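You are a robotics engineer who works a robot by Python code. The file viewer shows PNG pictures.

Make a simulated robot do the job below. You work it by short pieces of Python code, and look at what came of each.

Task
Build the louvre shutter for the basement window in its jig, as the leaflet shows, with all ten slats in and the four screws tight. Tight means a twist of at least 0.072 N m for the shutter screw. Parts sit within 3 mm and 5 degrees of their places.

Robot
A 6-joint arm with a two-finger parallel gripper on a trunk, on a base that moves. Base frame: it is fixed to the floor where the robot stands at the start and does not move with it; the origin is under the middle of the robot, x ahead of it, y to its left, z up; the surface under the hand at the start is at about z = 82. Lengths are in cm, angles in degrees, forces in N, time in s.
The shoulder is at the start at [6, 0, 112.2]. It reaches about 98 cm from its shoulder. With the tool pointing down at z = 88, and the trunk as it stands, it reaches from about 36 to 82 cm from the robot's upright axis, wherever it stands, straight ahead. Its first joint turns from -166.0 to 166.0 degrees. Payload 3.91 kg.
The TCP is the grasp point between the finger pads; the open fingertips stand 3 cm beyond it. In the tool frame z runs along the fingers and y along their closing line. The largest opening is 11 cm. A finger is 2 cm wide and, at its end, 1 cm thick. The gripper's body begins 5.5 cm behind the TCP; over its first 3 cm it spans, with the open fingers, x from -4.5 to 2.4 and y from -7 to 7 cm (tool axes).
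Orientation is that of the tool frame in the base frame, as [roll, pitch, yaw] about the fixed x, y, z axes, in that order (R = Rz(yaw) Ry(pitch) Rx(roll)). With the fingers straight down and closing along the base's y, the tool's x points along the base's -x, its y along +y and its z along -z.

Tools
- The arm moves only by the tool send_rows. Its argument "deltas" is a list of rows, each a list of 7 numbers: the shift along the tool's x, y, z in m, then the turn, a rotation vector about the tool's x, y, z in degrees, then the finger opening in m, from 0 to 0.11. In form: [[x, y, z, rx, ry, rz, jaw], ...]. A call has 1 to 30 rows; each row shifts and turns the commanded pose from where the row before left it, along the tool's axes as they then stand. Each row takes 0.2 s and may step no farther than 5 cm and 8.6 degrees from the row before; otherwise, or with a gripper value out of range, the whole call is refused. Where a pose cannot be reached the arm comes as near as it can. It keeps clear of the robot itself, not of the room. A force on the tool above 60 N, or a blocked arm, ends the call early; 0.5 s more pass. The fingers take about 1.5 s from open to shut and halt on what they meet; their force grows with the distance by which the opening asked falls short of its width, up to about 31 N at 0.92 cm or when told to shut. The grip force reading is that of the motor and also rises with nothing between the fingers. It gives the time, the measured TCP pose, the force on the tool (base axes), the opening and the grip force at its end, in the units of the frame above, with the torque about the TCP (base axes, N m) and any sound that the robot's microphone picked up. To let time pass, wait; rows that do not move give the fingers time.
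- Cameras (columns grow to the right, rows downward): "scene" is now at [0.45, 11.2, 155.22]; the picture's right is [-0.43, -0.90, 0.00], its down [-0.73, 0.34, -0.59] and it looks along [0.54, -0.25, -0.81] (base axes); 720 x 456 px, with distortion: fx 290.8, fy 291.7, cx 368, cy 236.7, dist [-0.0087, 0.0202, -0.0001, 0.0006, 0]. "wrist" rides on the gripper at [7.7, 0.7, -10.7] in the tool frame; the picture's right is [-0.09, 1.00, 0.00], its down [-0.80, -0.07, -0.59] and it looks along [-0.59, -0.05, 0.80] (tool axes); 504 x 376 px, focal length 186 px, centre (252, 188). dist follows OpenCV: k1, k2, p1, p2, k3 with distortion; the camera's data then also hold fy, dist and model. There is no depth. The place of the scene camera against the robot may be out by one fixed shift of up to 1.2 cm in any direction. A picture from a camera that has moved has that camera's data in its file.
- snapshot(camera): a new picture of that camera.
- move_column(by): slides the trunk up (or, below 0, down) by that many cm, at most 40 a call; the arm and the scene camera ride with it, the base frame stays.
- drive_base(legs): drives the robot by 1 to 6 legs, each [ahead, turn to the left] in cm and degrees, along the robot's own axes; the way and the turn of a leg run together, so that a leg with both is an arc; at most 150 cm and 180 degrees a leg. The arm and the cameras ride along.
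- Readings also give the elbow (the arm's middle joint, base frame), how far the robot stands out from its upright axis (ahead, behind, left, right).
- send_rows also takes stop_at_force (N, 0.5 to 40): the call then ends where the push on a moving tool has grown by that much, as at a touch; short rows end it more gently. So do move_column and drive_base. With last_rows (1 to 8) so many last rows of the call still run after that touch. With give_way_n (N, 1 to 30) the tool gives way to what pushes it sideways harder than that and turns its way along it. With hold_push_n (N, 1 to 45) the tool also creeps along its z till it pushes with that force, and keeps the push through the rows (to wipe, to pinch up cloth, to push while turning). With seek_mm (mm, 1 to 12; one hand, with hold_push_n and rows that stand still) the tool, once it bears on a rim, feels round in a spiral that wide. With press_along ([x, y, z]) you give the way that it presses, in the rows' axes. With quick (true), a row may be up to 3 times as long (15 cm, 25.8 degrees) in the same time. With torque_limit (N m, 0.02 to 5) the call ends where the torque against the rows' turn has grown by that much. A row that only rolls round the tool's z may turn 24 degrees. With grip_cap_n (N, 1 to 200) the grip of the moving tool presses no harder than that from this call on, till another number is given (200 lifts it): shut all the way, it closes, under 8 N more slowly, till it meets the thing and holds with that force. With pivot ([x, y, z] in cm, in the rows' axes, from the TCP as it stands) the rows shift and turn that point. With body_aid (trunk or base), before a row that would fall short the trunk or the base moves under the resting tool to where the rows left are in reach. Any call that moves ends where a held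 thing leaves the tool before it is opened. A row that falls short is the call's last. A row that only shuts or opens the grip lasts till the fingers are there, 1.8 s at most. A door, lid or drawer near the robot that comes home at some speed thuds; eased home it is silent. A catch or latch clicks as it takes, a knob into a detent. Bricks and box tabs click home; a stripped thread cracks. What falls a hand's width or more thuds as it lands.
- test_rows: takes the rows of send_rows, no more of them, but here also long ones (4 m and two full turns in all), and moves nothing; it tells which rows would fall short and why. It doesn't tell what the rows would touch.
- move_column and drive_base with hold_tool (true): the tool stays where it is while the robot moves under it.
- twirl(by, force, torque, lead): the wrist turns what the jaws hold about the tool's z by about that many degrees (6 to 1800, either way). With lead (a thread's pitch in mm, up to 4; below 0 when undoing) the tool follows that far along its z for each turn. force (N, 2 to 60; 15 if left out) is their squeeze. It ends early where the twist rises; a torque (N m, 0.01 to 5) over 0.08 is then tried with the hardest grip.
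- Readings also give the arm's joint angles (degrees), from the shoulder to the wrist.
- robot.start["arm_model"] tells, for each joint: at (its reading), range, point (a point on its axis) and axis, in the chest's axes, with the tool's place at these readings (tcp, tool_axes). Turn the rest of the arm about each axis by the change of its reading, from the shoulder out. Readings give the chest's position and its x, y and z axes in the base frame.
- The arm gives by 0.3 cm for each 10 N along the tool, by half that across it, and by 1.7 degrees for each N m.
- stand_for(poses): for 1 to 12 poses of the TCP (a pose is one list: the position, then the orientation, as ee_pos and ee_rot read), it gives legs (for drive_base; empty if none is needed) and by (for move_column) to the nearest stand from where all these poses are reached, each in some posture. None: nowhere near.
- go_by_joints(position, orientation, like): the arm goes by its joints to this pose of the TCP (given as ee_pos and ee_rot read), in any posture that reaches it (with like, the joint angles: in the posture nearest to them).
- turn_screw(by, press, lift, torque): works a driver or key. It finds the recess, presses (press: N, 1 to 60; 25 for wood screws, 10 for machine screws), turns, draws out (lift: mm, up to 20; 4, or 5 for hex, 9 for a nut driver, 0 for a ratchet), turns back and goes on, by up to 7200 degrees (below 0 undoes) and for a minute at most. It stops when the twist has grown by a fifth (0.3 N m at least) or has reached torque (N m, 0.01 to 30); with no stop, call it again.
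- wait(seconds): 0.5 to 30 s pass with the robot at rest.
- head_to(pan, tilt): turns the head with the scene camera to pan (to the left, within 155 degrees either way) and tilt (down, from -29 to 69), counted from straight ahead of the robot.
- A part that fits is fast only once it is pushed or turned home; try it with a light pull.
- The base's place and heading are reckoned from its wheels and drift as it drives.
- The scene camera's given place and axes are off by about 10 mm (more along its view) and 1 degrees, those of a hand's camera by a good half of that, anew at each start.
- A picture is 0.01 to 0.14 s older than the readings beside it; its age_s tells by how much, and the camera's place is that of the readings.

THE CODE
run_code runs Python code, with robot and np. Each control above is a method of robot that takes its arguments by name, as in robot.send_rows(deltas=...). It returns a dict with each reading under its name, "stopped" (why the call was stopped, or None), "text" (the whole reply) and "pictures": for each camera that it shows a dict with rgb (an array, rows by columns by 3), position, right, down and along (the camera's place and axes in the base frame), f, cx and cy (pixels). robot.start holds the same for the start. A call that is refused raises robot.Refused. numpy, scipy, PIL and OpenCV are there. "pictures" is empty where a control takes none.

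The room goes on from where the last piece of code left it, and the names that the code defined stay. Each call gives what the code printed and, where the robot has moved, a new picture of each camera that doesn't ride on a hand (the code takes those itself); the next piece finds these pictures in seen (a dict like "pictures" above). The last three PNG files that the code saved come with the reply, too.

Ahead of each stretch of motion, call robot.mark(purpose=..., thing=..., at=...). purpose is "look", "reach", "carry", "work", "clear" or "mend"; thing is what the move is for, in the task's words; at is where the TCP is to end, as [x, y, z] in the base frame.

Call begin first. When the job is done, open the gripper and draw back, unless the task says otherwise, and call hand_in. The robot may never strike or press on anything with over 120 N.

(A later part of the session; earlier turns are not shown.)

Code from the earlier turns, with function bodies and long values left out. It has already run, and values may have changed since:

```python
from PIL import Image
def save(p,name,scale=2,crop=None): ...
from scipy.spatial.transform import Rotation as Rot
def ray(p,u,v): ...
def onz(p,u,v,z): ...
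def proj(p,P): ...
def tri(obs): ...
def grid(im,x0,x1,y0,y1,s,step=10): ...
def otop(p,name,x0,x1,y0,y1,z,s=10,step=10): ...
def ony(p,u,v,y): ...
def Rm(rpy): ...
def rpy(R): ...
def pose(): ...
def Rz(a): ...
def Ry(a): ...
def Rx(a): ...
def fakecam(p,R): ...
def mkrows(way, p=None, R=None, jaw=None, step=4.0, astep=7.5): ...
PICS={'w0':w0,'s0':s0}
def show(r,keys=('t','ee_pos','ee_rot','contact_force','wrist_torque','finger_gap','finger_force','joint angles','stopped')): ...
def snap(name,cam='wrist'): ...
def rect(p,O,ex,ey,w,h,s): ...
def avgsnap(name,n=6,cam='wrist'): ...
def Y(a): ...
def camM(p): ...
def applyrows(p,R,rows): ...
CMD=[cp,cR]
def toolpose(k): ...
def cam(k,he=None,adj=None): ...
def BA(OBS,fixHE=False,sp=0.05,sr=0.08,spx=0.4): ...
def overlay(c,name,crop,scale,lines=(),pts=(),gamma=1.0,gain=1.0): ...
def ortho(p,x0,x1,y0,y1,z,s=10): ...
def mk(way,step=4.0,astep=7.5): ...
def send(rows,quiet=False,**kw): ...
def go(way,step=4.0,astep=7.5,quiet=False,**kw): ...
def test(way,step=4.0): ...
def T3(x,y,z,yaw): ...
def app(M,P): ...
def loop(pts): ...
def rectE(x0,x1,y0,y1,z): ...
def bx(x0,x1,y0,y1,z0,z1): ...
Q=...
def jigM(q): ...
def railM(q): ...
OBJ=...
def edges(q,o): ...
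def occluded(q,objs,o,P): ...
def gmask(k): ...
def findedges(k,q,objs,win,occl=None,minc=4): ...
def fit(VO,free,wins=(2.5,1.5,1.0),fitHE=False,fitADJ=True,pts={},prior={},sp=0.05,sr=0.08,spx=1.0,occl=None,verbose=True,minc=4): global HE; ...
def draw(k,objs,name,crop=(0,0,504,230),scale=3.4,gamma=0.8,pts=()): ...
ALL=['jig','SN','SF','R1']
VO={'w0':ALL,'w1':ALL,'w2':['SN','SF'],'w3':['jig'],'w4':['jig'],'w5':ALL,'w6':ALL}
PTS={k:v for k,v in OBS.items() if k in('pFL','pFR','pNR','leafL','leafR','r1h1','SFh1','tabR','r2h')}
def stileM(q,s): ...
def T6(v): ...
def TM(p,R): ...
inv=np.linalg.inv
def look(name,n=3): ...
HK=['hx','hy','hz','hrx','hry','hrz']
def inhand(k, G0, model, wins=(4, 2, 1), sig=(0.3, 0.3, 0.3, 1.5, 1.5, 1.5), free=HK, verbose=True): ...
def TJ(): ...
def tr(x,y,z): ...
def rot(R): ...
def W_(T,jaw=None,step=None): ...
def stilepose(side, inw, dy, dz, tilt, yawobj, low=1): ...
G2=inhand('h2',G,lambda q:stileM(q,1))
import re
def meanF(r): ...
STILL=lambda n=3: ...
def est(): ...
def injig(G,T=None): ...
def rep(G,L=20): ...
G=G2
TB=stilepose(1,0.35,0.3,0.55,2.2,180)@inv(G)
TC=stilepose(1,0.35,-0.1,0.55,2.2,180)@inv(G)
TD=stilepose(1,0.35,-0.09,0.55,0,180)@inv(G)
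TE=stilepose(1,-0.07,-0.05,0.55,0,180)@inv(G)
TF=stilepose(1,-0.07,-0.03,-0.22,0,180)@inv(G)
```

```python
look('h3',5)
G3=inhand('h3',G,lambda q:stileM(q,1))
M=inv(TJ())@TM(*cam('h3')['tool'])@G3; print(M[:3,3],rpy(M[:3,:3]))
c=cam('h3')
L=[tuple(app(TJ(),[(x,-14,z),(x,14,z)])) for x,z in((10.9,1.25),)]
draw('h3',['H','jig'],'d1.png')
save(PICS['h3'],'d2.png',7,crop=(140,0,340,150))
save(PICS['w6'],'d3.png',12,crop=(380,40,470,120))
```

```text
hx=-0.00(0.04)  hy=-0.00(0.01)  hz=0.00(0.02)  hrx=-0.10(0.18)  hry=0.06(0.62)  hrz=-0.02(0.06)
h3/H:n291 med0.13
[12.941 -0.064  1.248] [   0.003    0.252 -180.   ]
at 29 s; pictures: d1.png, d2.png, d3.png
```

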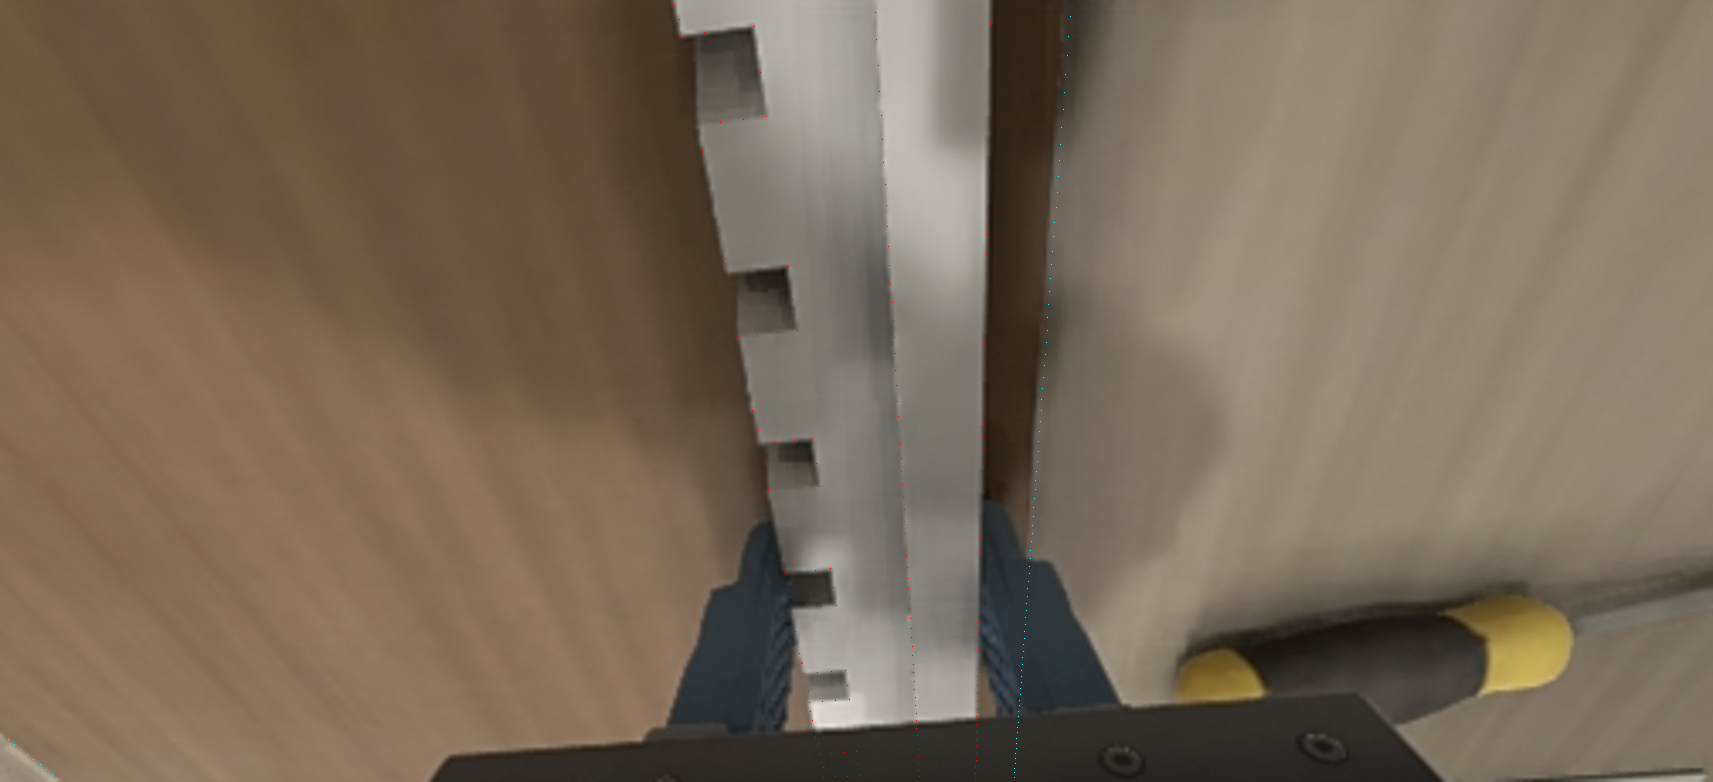

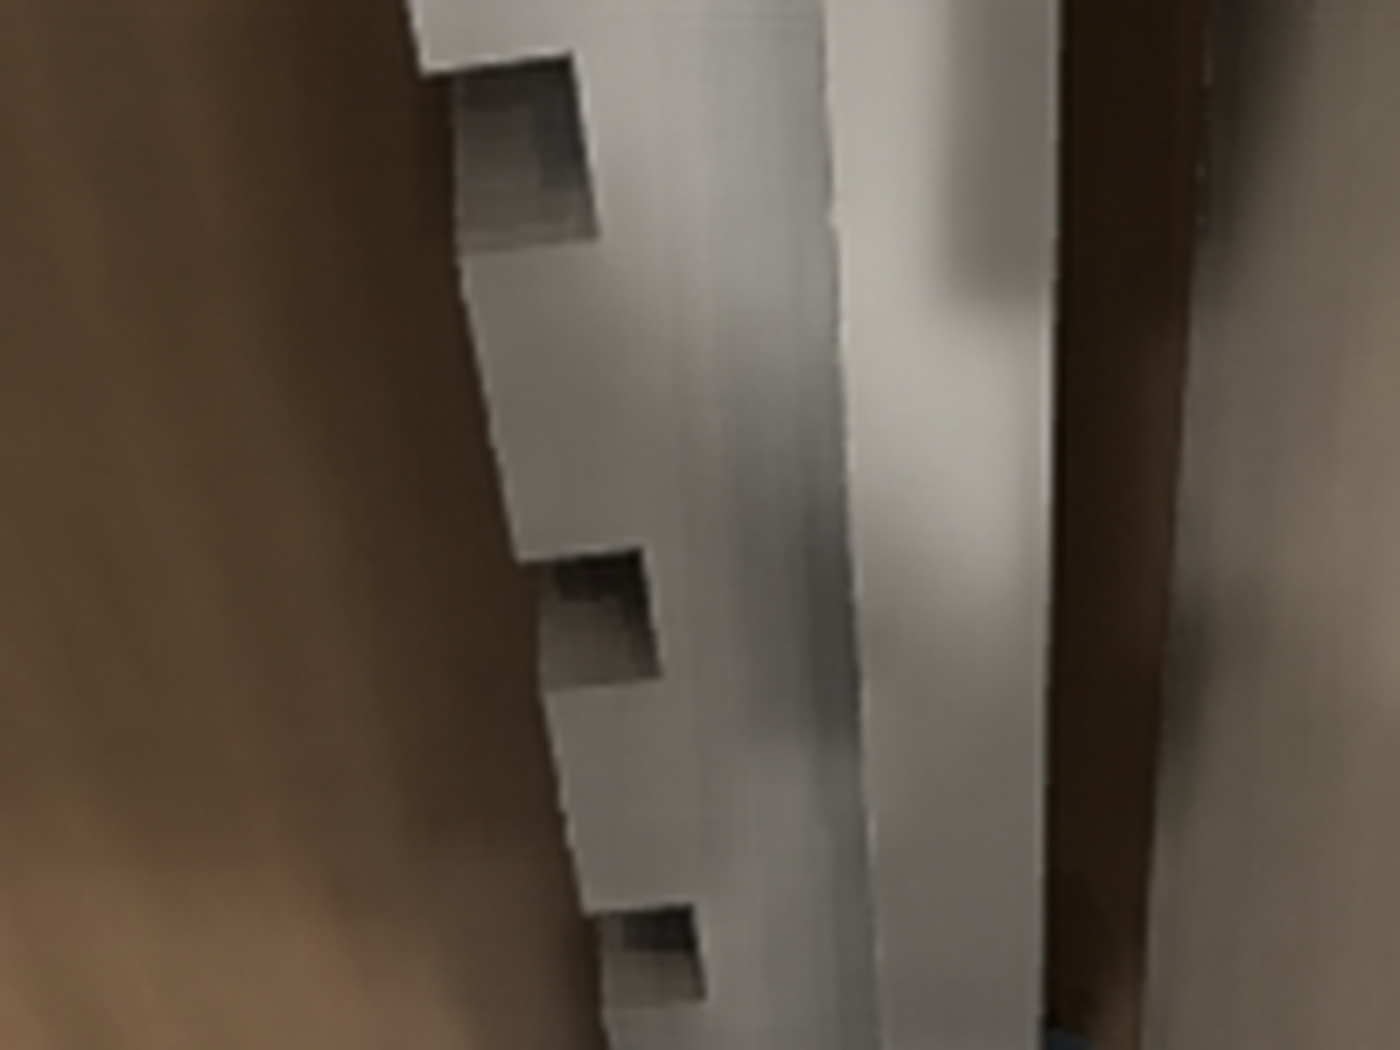

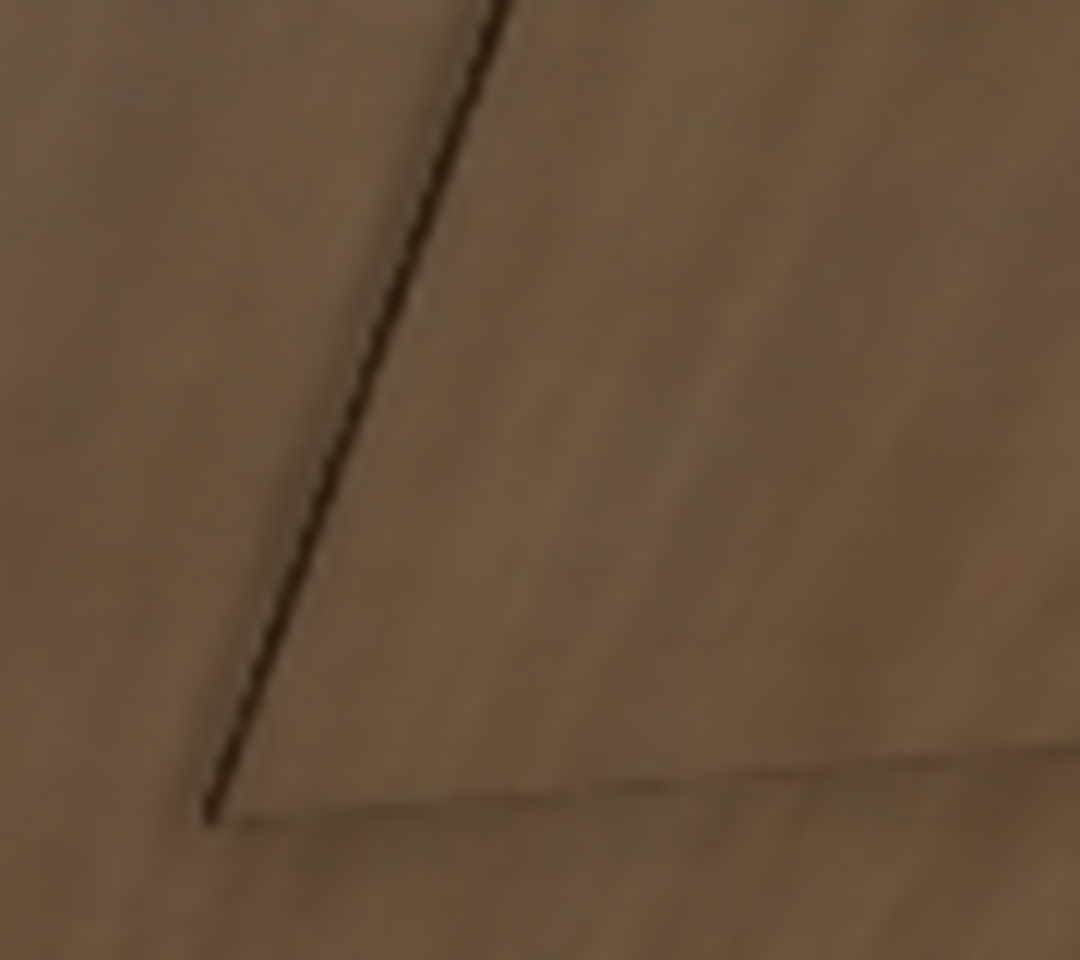

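```python
c=cam('w6'); p,R=c['tool']; tc=dict(position=R.T@(c['position']-p),right=R.T@c['right'],down=R.T@c['down'],along=R.T@c['along'],f=c['f'],cx=252.,cy=188.)
print('rail',onz(tc,398/3,667/3,-5.5),onz(tc,1197/3,611/3,-5.5))
def onx(p,u,v,x):
    o,d=ray(p,u,v); return o+d*(x-o[0])/d[0]
for uv in((315,787),(1310,733),(143,1080),(1512,965),(330,803)): print(uv,onx(tc,uv[0]/3,uv[1]/3,2.4),onx(tc,uv[0]/3,uv[1]/3,3.0))
print('wall',onz(c,320/3,0,82),onz(c,540/3,565/3,82))
g2=np.array([Q['Fx']+0.15,Q['Fy'],86.0]); Rg2=Y(-90+Q['Fyaw'])
robot.mark(purpose='clear',thing='stile',at=[54,-25,97])
go([(CMD[0]+[-0.05,0,0.2],None,5.6)],quiet=True); go([(CMD[0]+[0,0,5],None,None),([57,-20,100],None,None)]); look('w8')
OBJ['SN']=lambda q:(T3(q['jx'],q['jy'],q['zt'],q['jyaw'])@T3(q['Nx'],q['Ny'],q['Nz'],q['Nyaw']),*stileM(q,1))
Qold=dict(Q); Q.update(Nx=13.02,Ny=0,Nz=1.2,Nyaw=180)
draw('w8',['SN','jig','R1','SF'],'d1.png')
```

```text
rail [ 2.251 -5.446 -5.5  ] [ 2.27  5.43 -5.5 ]
(315, 787) [ 2.4   -5.304 -7.448] [ 3.    -4.683 -7.849]
(1310, 733) [ 2.4    5.278 -7.478] [ 3.     4.692 -7.876]
(143, 1080) [ 2.4   -5.064 -9.903] [  3.     -4.47  -10.025]
(1512, 965) [ 2.4    5.166 -9.474] [ 3.     4.593 -9.644]
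(330, 803) [ 2.4   -4.996 -7.655] [ 3.    -4.41  -8.033]
wall [ 88.294 -26.288  82.   ] [88.27   0.591 82.   ]
t: 32.0 | ee_pos: [57.03, -19.98, 100.22] | ee_rot: [-179.9, -0.2, 90.1] | contact_force: [0.5, -0.9, 0.3] | wrist_torque: [0.02, 0.01, 0.01] | finger_gap: 5.58 | finger_force: 0.0 | joint angles: [21.6, 33.7, 0.0, 99.6, 0.2, 47.0, 68.2] | stopped: None
   >> joints allow a turn about the tool's z of: [100.0, -240.0]
   meas-cmd [0.03 0.02 0.22] [-0.1   -0.275  0.015]
at 32 s; pictures: scene, d1.png
```

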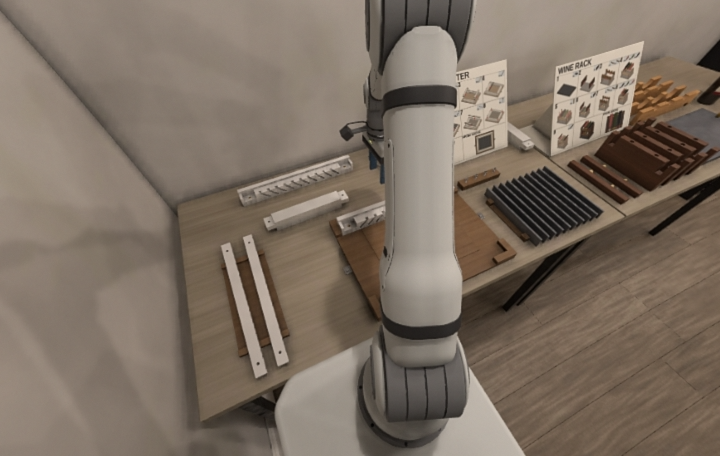

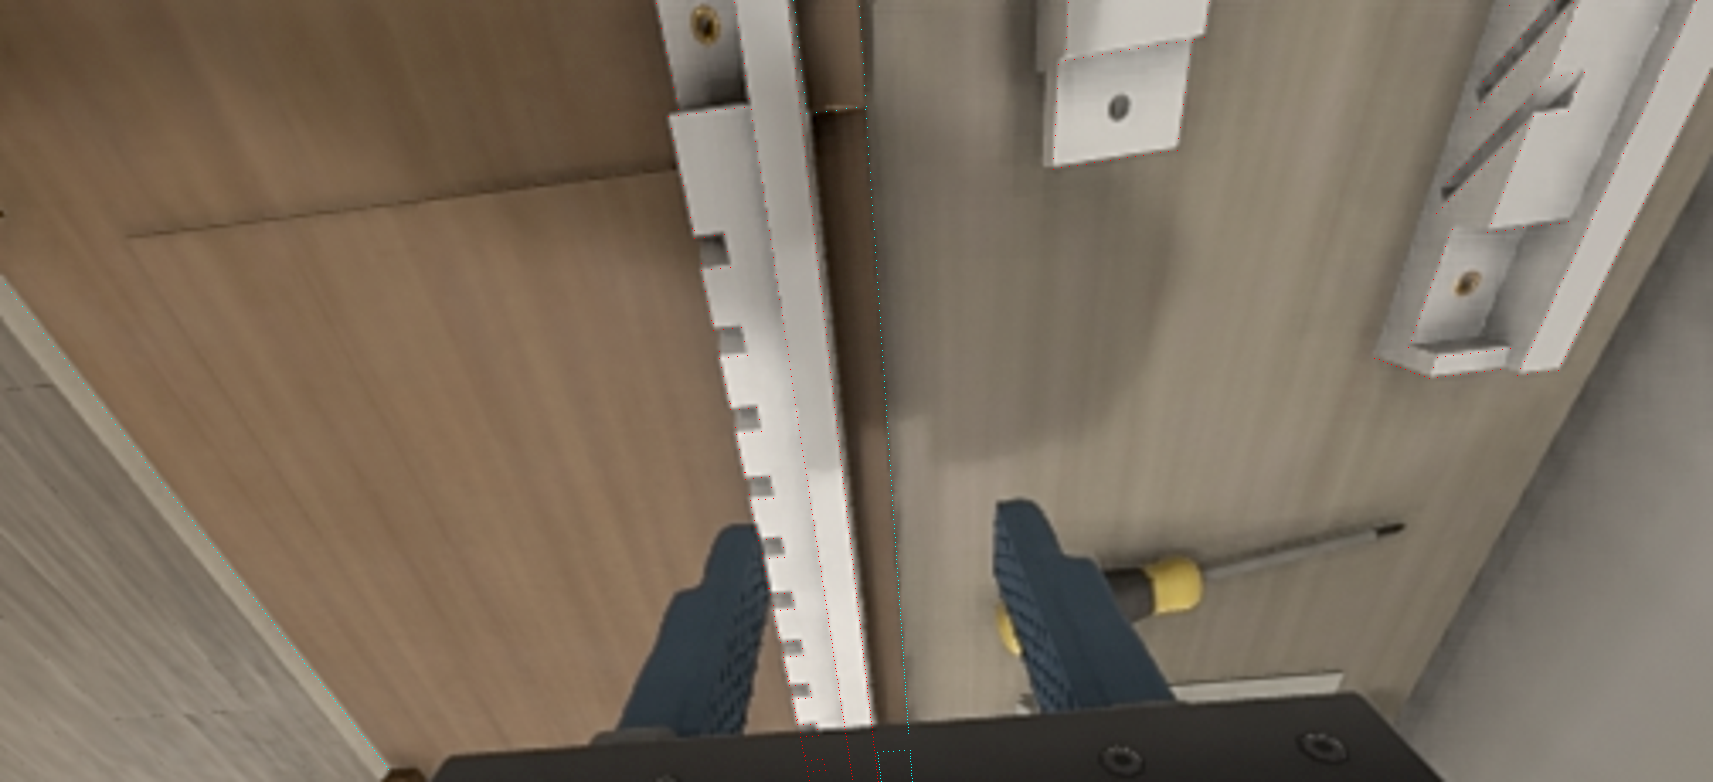

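```python
g2=np.array([Q['Fx']+0.12,Q['Fy'],86.0])
robot.mark(purpose='reach',thing='stile',at=list(g2))
way=[(g2+[-2,0,9],Rg2,None),(g2+[0,0,5],None,None,2.5),(g2,None,None,2.0)]
test(way); go(way); look('w9',4)
Q['Nx0'],Q['Ny0'],Q['Nyaw0']=Qold['Nx'],Qold['Ny'],Qold['Nyaw']
OBJ['SN0']=lambda q:(T3(q['Nx0'],q['Ny0'],q['zt'],q['Nyaw0']),*stileM(q,1))
VO={k:[('SN0' if o=='SN' else o) for o in v] for k,v in VO.items()}
VO['w8']=['SN','jig','R1','SF']; VO['w9']=['SF','R1']
fr=[k for k in Q if k not in ['zt','jcx','jcy','jzc','rz0','shb']+HK]
PT=fit(VO,fr,wins=(2,1.0),fitHE=True,pts=PTS)
draw('w9',['SF','R1'],'d1.png')
```

```text
every row is in reach
t: 35.2 | ee_pos: [80.23, -1.11, 86.08] | ee_rot: [179.9, 0.0, 91.7] | contact_force: [-0.4, -0.5, 0.3] | wrist_torque: [0.02, 0.01, 0.0] | finger_gap: 5.58 | finger_force: 0.0 | joint angles: [0.8, 73.8, 0.0, 42.8, 0.0, 63.5, 87.7] | stopped: None
   >> joints allow a turn about the tool's z of: [80.0, -260.0]
   meas-cmd [-0.032 -0.226  0.08 ] [ 0.003 -0.1    0.027]
jx=40.65(0.03)  jy=-25.89(0.03)  jyaw=0.31(0.05)  ja=20.01(0.02)  jb=15.02(0.02)  jw=1.95(0.01)  jly=5.04(0.02)  jlx=4.02(0.02)  jzp=1.04(0.06)  jzb=2.44(0.06)  sL=20.01(0.02)  sW=4.02(0.01)  sH=4.05(0.06)  stw=1.42(0.01)  shc=3.27(0.05)  ste=0.79(0.01)  sLc=15.18(0.02)  shp=1.65(0.06)  rL=10.95(0.02)  rW=1.99(0.00)  rH=3.84(0.06)  rT=13.55(0.02)  rz1=3.01(0.06)  Nx=12.99(0.02)  Ny=0.06(0.03)  Nyaw=179.95(0.07)  Fx=80.12(0.03)  Fy=-0.92(0.03)  Fyaw=1.65(0.06)  R1x=65.12(0.03)  R1y=0.61(0.03)  R1yaw=1.87(0.07)  s0=-11.61(0.02)  sp=2.80(0.00)  sw=0.93(0.01)  sd=1.01(0.00)  slean=45.46(0.21)  Nz=1.22(0.05)  Nx0=73.07(0.03)  Ny0=-4.51(0.03)  Nyaw0=-1.07(0.06)
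HE [-0.035 -0.53  -0.192 -0.026 -0.377  0.425 -0.025] [0.026 0.022 0.052 0.033 0.042 0.054 0.092]
w0/jig:n344 med0.13  w0/SN0:n205 med0.14  w0/SF:n156 med0.13  w0/R1:n171 med0.13  w1/jig:n394 med0.13  w1/SN0:n281 med0.13  w1/SF:n288 med0.12  w1/R1:n219 med0.13  w2/SN0:n97 med0.14  w2/SF:n176 med0.12  w3/jig:n310 med0.13  w4/jig:n383 med0.13  w5/jig:n404 med0.12  w5/SN0:n220 med0.12  w5/SF:n333 med0.13  w5/R1:n24 med0.13  w6/jig:n259 med0.12  w6/SN0:n444 med0.13  w6/SF:n344 med0.13  w6/R1:n103 med0.13  w7/SN0:n340 med0.12  w7/SF:n524 med0.12  w7/R1:n284 med0.12  w8/SN:n413 med0.13  w8/jig:n282 med0.12  w8/R1:n103 med0.13  w8/SF:n328 med0.12  w9/SF:n309 med0.13  w9/R1:n198 med0.12
{'w0': array([ 0.018,  0.006,  0.011, -0.035,  0.006, -0.031]), 'w1': array([ 0.014, -0.043, -0.012,  0.005, -0.043,  0.005]), 'w2': array([-0.086,  0.013, -0.074, -0.021,  0.096,  0.129]), 'w3': array([ 0.085,  0.01 ,  0.032, -0.026, -0.099,  0.001]), 'w4': array([0.004, 0.021, 0.007, 0.013, 0.014, 0.051]), 'w5': array([-0.032, -0.003,  0.028,  0.004, -0.012, -0.013]), 'w6': array([-0.021, -0.016, -0.029,  0.006,  0.02 ,  0.007]), 'w7': array([ 0.016, -0.   , -0.011, -0.027,  0.042,  0.007]), 'w8': array([-0.017, -0.048,  0.052, -0.016,  0.075, -0.126]), 'w9': array([ 0.018,  0.06 , -0.004,  0.034, -0.012, -0.014])}
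at 35 s; pictures: scene, d1.png
```

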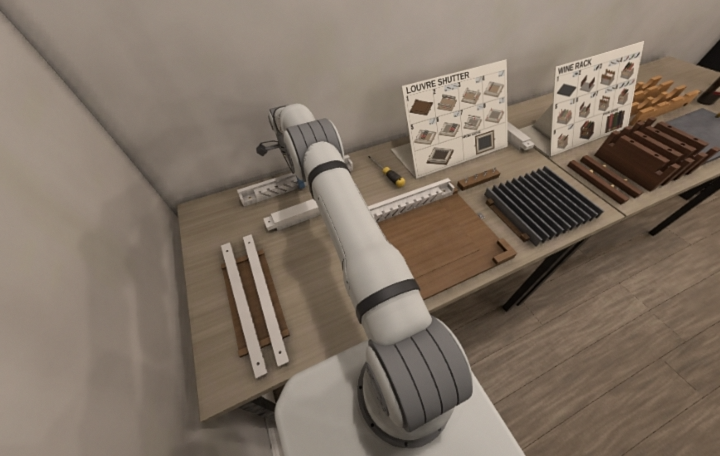

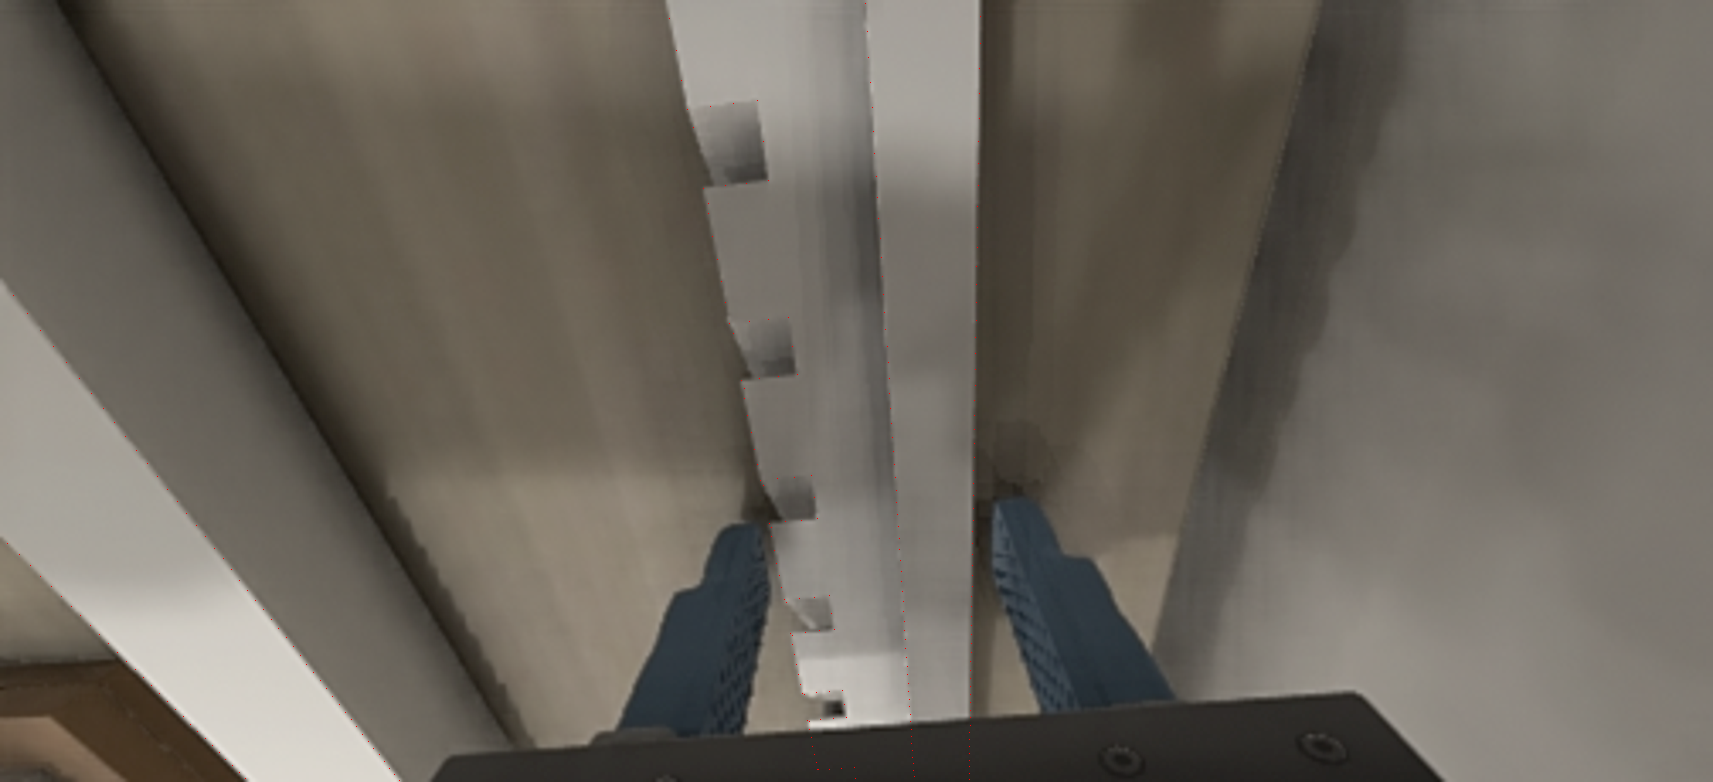

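```python
Q.update(Nr=0.,Np=0.)
OBJ['SN']=lambda q:(T3(q['jx'],q['jy'],q['zt'],q['jyaw'])@T3(q['Nx'],q['Ny'],q['Nz'],q['Nyaw'])@rot(Ry(q['Nr'])@Rx(q['Np'])),*stileM(q,1))
fit({'w8':['SN']},['Nx','Ny','Nz','Nyaw','Nr','Np'],wins=(1.5,1,1),fitADJ=False,prior=dict(Nr=(0,5),Np=(0,5)))
TJi=inv(TJ())
P=app(TJ(),[(17,-8,1.0)])
a=overlay(cam('w6'),None,(335,20,385,70),16,lines=[tuple(app(TJ(),[(16.97,-14,z),(16.97,14,z)])) for z in(0,1.04)],gamma=.6)
b=overlay(cam('w8'),None,(225,10,275,60),16,gamma=.5)
Image.fromarray(np.hstack([a,b])).save('d1.png')
Image.fromarray(np.hstack([overlay(cam('w4'),None,(140,70,200,140),14,gamma=.6),overlay(cam('w6'),None,(335,105,395,175),14,gamma=.6)])).save('d2.png')
```

```text
Nx=12.97(0.04)  Ny=0.05(0.02)  Nz=1.22(0.04)  Nyaw=179.96(0.07)  Nr=-0.37(0.49)  Np=0.13(0.28)
w8/SN:n414 med0.13
at 35 s; pictures: d1.png, d2.png
```

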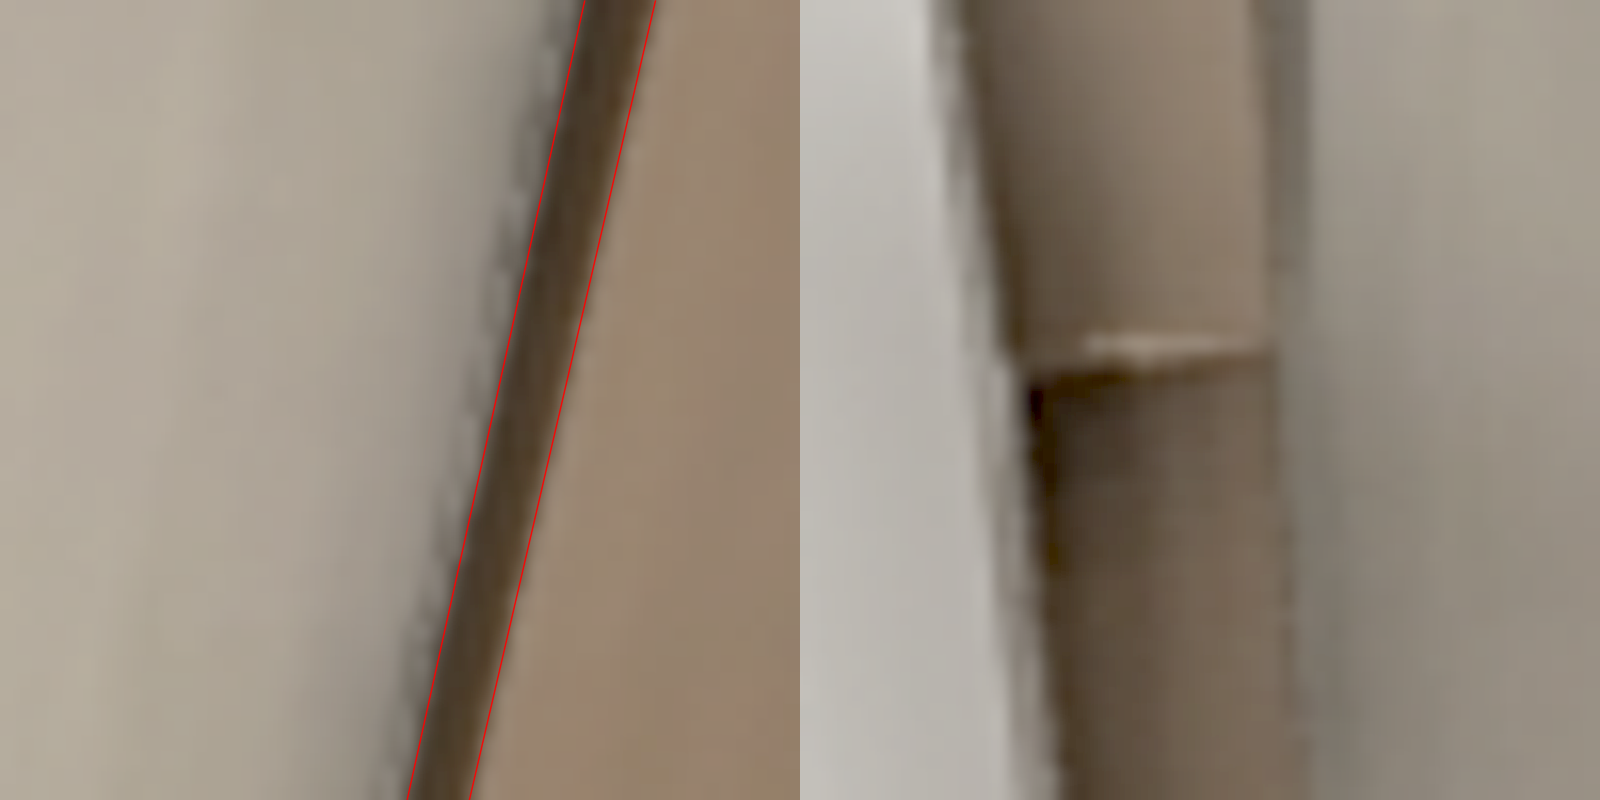

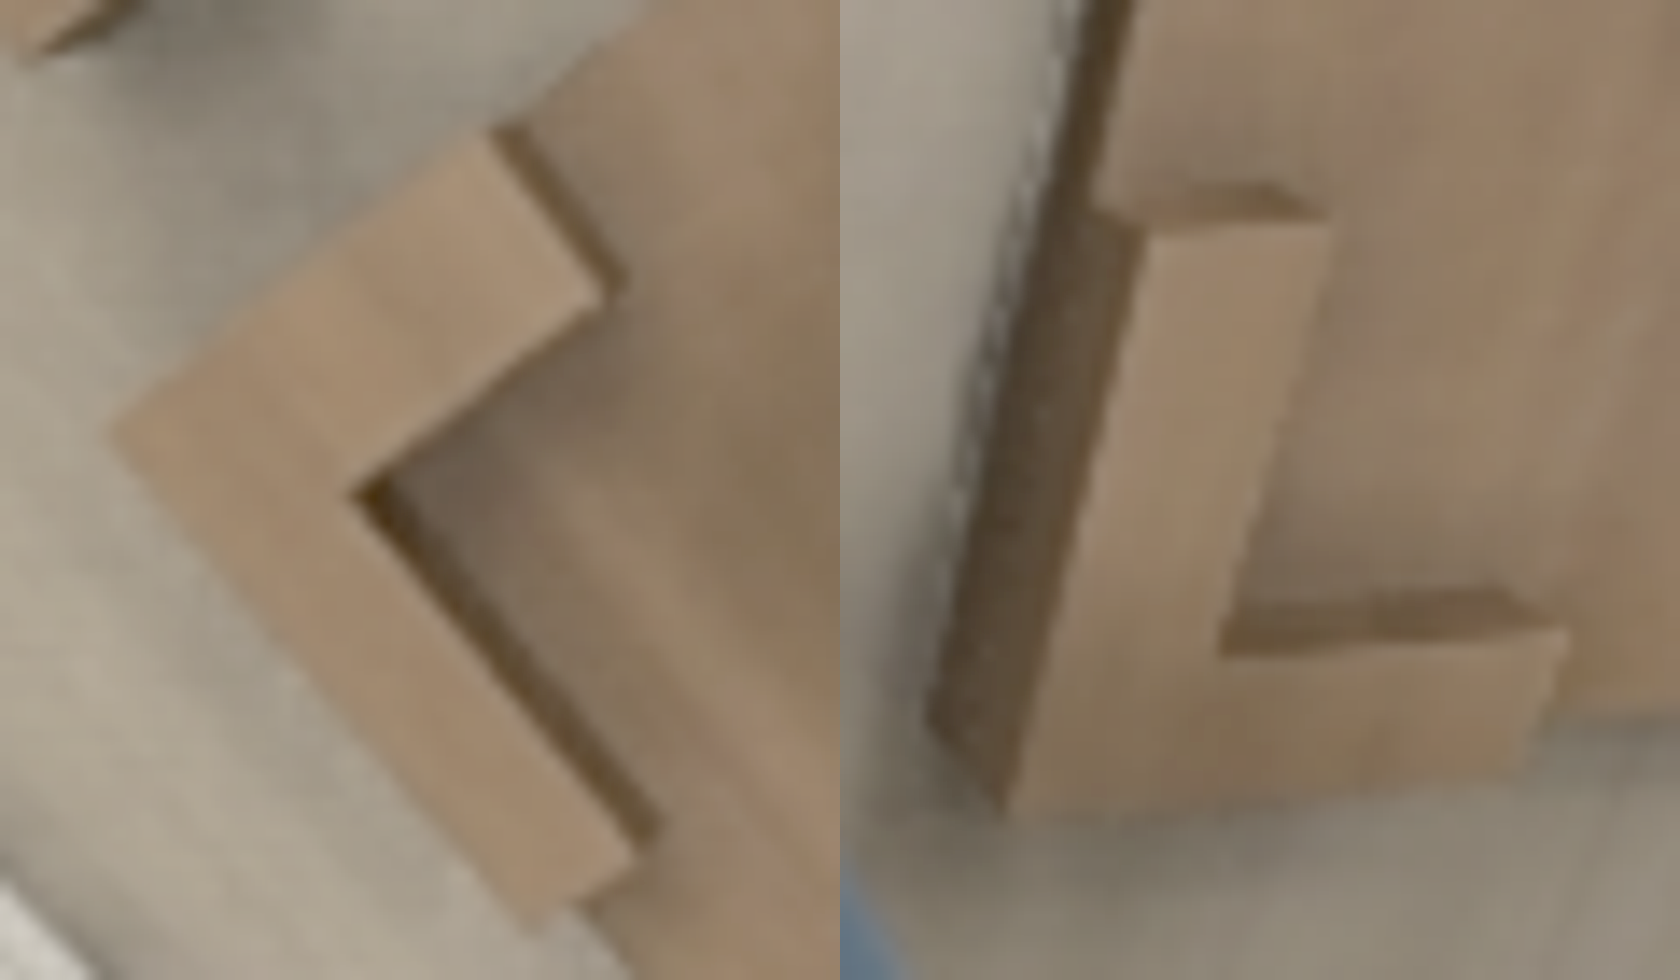

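```python
Q.update(Nr=0.,Np=0.); ZP=1.2
def stilepose(side,inw,dy,dz,tilt,yawobj,low=1):
    return TJ()@tr(side*(13.02-inw),low*(20-dy),ZP+dz)@rot(Rx(-low*tilt))@tr(0,-low*20,0)@rot(Rz(yawobj))
G0=inv(TM(*cam('w9')['tool']))@OBJ['SF'](Q)[0]
TA=stilepose(-1,0.35,0.3,2.4,2.2,180)@inv(G0)
way=[(g2+[0,0,2],None,None,1.0),(g2+[-2,0,9],None,None),([60,-8,96],Y(-45),None),([47,-19,96],Y(25),None),(TA[:3,3]+[2,0,3],Y(84),None),W_(TA)]
test(way)
go([(None,None,0.0)])
robot.mark(purpose='carry',thing='stile',at=[27.65,-26,87.2])
go(way); look('h4'); G=inhand('h4',G0,lambda q:stileM(q,-1)); rep(G)
draw('h4',['H','jig','SN'],'d1.png')
```

```text
every row is in reach
t: 36.3 | ee_pos: [80.33, -1.04, 86.12] | ee_rot: [179.9, 0.0, 91.7] | contact_force: [-0.9, -0.2, 0.8] | wrist_torque: [0.0, -0.03, 0.0] | finger_gap: 4.0 | finger_force: 30.6 | joint angles: [0.8, 73.8, 0.0, 42.7, 0.0, 63.6, 87.7] | stopped: None
   >> mean force: [-0.6, -0.03, 0.59] / joints allow a turn about the tool's z of: [80.0, -260.0]
   meas-cmd [ 0.068 -0.156  0.12 ] [ 0.003 -0.1    0.027]
t: 42.6 | ee_pos: [27.78, -26.08, 90.64] | ee_rot: [179.9, -2.2, -90.3] | contact_force: [0.6, -0.5, -1.1] | wrist_torque: [-0.04, -0.06, 0.0] | finger_gap: 4.0 | finger_force: 31.7 | joint angles: [49.1, 26.4, 0.0, 140.2, -7.3, 11.9, -131.9] | stopped: None
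   >> joints allow a turn about the tool's z of: [300.0, -40.0]
   meas-cmd [-0.053 -0.083  0.224] [ 0.049  0.049 -0.561]
hx=0.11(0.04)  hy=-0.01(0.01)  hz=-0.07(0.03)  hrx=-0.30(0.21)  hry=0.55(0.64)  hrz=-0.08(0.07)
h4/H:n270 med0.12
   obj in jig [-12.807  -0.391   4.529] [  1.815   0.522 179.458] ends [-13.001 -20.38    5.163] [-12.612  19.598   3.896]
at 43 s; pictures: scene, d1.png
```

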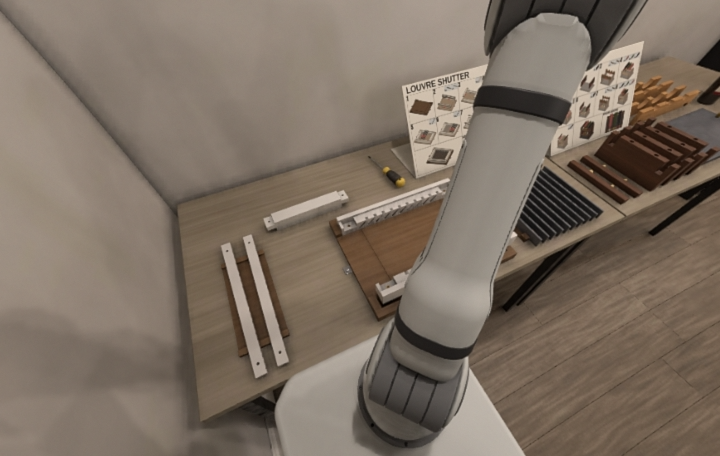

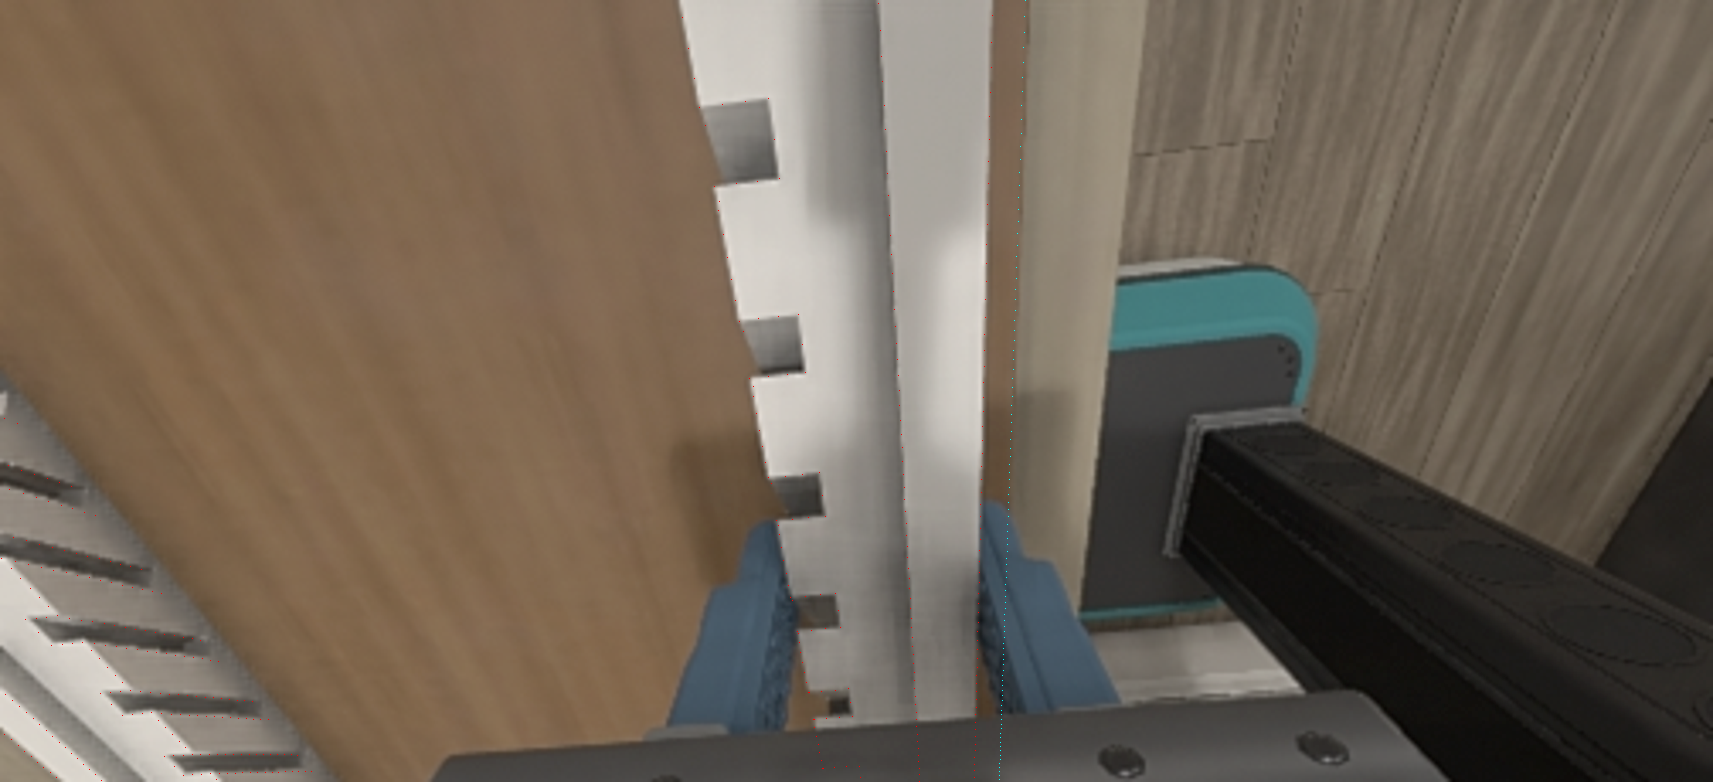

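```python
def corr(T,dp=(0,0,0),dr=(0,0,0)):
    return TM(T[:3,3]+dp,Rot.from_rotvec(dr,degrees=True).as_matrix()@T[:3,:3])
cc=lambda T:corr(T@inv(G),(0,0,-0.15),(0,0,0.4))
r=go([W_(cc(stilepose(-1,0.35,0.3,0.5,2.2,180)),None,0.7),W_(cc(stilepose(-1,0.35,-0.12,0.5,2.2,180)),None,0.1)]+STILL(),stop_at_force=12); rep(G)
```

```text
t: 45.1 | ee_pos: [27.95, -25.67, 88.58] | ee_rot: [179.5, -2.5, -89.2] | contact_force: [-0.1, -0.1, -3.5] | wrist_torque: [0.02, 0.0, -0.01] | finger_gap: 4.0 | finger_force: 31.0 | joint angles: [48.2, 29.9, 0.0, 140.4, -13.8, 8.2, -125.4] | stopped: None
   >> mean force: [-0.1, -0.07, -2.39] / joints allow a turn about the tool's z of: [300.0, -50.0]
   meas-cmd [-0.035 -0.107  0.145] [ 0.048 -0.104  0.061]
   obj in jig [-12.654  -0.01    2.445] [   2.188    0.136 -179.527] ends [-12.491 -19.994   3.208] [-12.817  19.975   1.681]
at 45 s; pictures: scene
```

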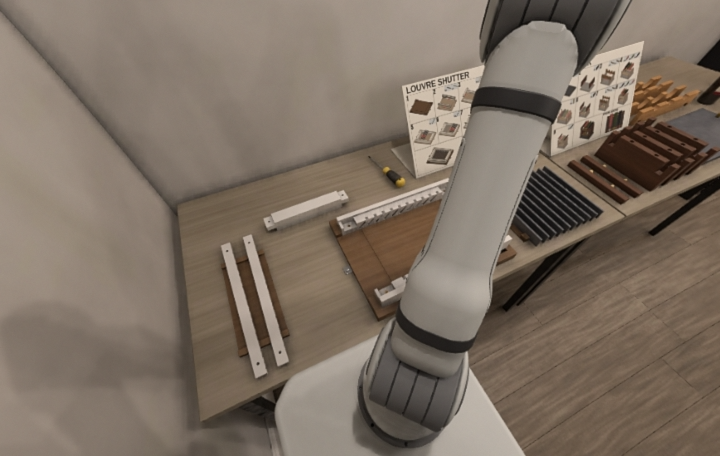

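```python
cc=lambda T:corr(T@inv(G),(0,0.1,-0.13),(0,0,0))
r=go([W_(cc(stilepose(-1,0.35,-0.14,0.5,2.2,180)),None,0.1)]+STILL(),stop_at_force=12); rep(G)
```

```text
t: 46.3 | ee_pos: [28.12, -25.7, 88.6] | ee_rot: [179.2, -2.5, -89.6] | contact_force: [-0.5, -2.2, -3.1] | wrist_torque: [-0.14, -0.03, 0.0] | finger_gap: 4.0 | finger_force: 31.1 | joint angles: [48.0, 29.9, 0.0, 140.3, -14.5, 8.8, -124.1] | stopped: None
   >> mean force: [-0.07, -2.11, -2.13] / joints allow a turn about the tool's z of: [300.0, -50.0]
   meas-cmd [ 0.135 -0.257  0.145] [0.045 0.196 0.047]
   obj in jig [-12.608   0.074   2.521] [   2.062   -0.198 -179.993] ends [-12.603 -19.913   3.24 ] [-12.613  20.061   1.801]
at 46 s; pictures: scene
```

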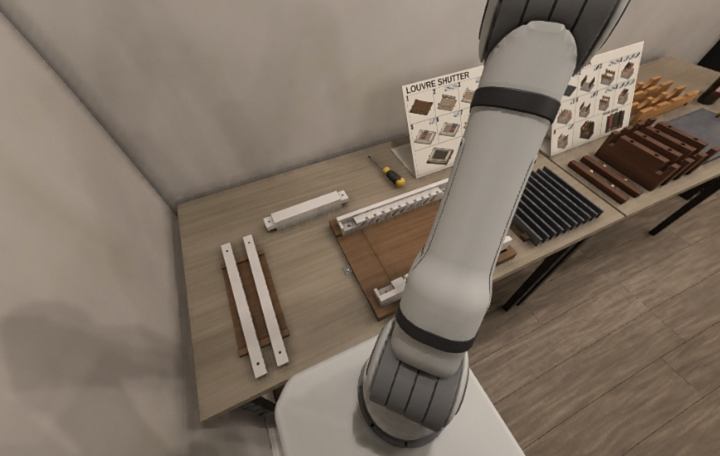

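```python
r=go([W_(cc(stilepose(-1,0.35,-0.15,0.5,0,180)),None,0.2),W_(cc(stilepose(-1,-0.14,-0.12,0.45,0,180)),None,0.12)]+STILL(),stop_at_force=12); rep(G)
```

```text
t: 48.9 | ee_pos: [27.53, -25.68, 87.89] | ee_rot: [179.2, -0.5, -89.7] | contact_force: [1.2, -2.6, -3.6] | wrist_torque: [-0.26, -0.03, 0.0] | finger_gap: 4.0 | finger_force: 31.0 | joint angles: [49.5, 31.4, 0.0, 139.7, -5.5, 9.0, -134.4] | stopped: None
   >> mean force: [2.07, -0.42, -2.71] / joints allow a turn about the tool's z of: [310.0, -40.0]
   meas-cmd [ 0.034 -0.041  0.246] [-0.154  0.196 -0.045]
   obj in jig [-13.128   0.153   1.702] [  0.177  -0.135 179.93 ] ends [-13.153 -19.847   1.764] [-13.104  20.153   1.64 ]
at 49 s; pictures: scene
```

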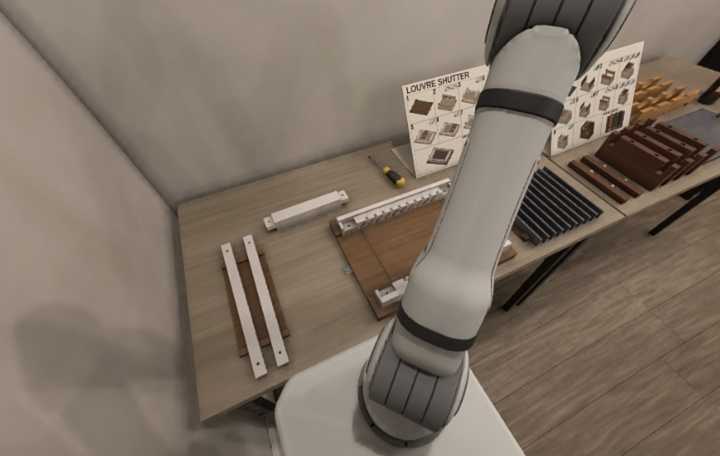

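```python
r=go([W_(cc(stilepose(-1,-0.14,-0.08,-0.25,0,180)),None,0.2)]+STILL(),stop_at_force=14); rep(G)
```

```text
t: 50.5 | ee_pos: [27.53, -25.83, 87.33] | ee_rot: [179.7, -0.4, -89.8] | contact_force: [6.2, -0.7, 3.9] | wrist_torque: [0.28, -0.42, 0.03] | finger_gap: 4.0 | finger_force: 31.3 | joint angles: [49.8, 32.3, 0.0, 139.6, -3.5, 7.9, -136.6] | stopped: None
   >> mean force: [4.12, -1.51, 4.86] / joints allow a turn about the tool's z of: [310.0, -40.0]
   meas-cmd [ 0.034 -0.151  0.386] [-0.052 -0.303 -0.142]
   obj in jig [-13.042  -0.014   1.204] [  0.097   0.306 179.87 ] ends [-13.087 -20.014   1.238] [-12.996  19.985   1.17 ]
at 51 s; pictures: scene
```

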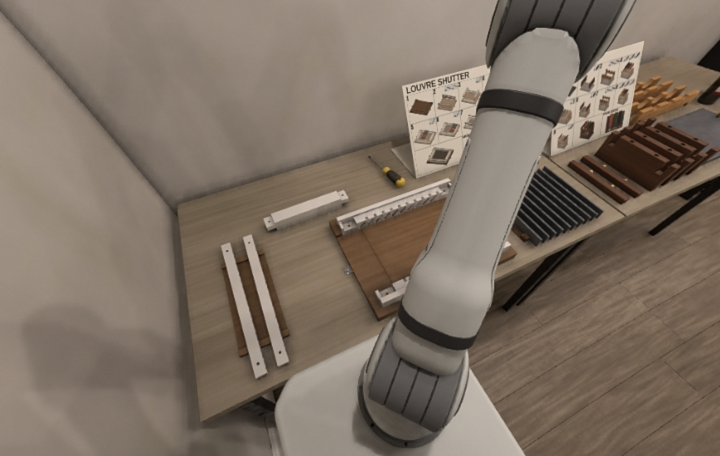

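```python
robot.mark(purpose='clear',thing='stile',at=[28,-26,93])
go([(CMD[0]+[0.1,-0.08,0.3],None,5.8)],quiet=True)
g3=np.array([Q['R1x']+0.1,Q['R1y'],86.2]); Rg3=Y(90+Q['R1yaw'])
go([(CMD[0]+[0,0,5],None,None),([41,-14,101],Y(90),None)]); look('w10')
Q.update(Fx0=Q['Fx'],Fy0=Q['Fy'],Fyaw0=Q['Fyaw'])
OBJ['SF0']=lambda q:(T3(q['Fx0'],q['Fy0'],q['zt'],q['Fyaw0']),*stileM(q,-1))
VO={k:[('SF0' if o=='SF' else o) for o in v] for k,v in VO.items()}
Q.update(Fx=-13.02,Fy=0.,Fz=1.2,Fyaw=180.,Fr=0.,Fp=0.)
OBJ['SF']=lambda q:(T3(q['jx'],q['jy'],q['zt'],q['jyaw'])@T3(q['Fx'],q['Fy'],q['Fz'],q['Fyaw'])@rot(Ry(q['Fr'])@Rx(q['Fp'])),*stileM(q,-1))
fit({'w10':['SN','SF','jig','R1']},['Nx','Ny','Nz','Nyaw','Nr','Np','Fx','Fy','Fz','Fyaw','Fr','Fp'],wins=(2,1,1),prior={k:(0,5) for k in('Nr','Np','Fr','Fp')})
draw('w10',ALL,'d1.png')
```

```text
t: 53.2 | ee_pos: [41.02, -13.79, 101.05] | ee_rot: [179.6, -0.5, -89.9] | contact_force: [0.3, -0.4, 0.3] | wrist_torque: [0.0, 0.0, -0.01] | finger_gap: 5.75 | finger_force: 0.0 | joint angles: [21.3, 14.5, 0.0, 131.1, -0.9, 34.5, -110.7] | stopped: None
   >> joints allow a turn about the tool's z of: [280.0, -60.0]
   meas-cmd [0.02 0.21 0.05] [-0.5    0.4    0.098]
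Nx=12.93(0.04)  Ny=0.02(0.02)  Nz=1.29(0.07)  Nyaw=179.92(0.13)  Nr=0.70(0.39)  Np=-0.04(0.28)  Fx=-13.18(0.05)  Fy=0.06(0.04)  Fz=1.28(0.09)  Fyaw=179.84(0.14)  Fr=-0.57(0.44)  Fp=-0.11(0.29)
w10/SN:n545 med0.12  w10/SF:n487 med0.12  w10/jig:n107 med0.25  w10/R1:n130 med0.13
{'w10': array([-0.069, -0.006,  0.167,  0.021,  0.056,  0.042])}
at 53 s; pictures: scene, d1.png
```

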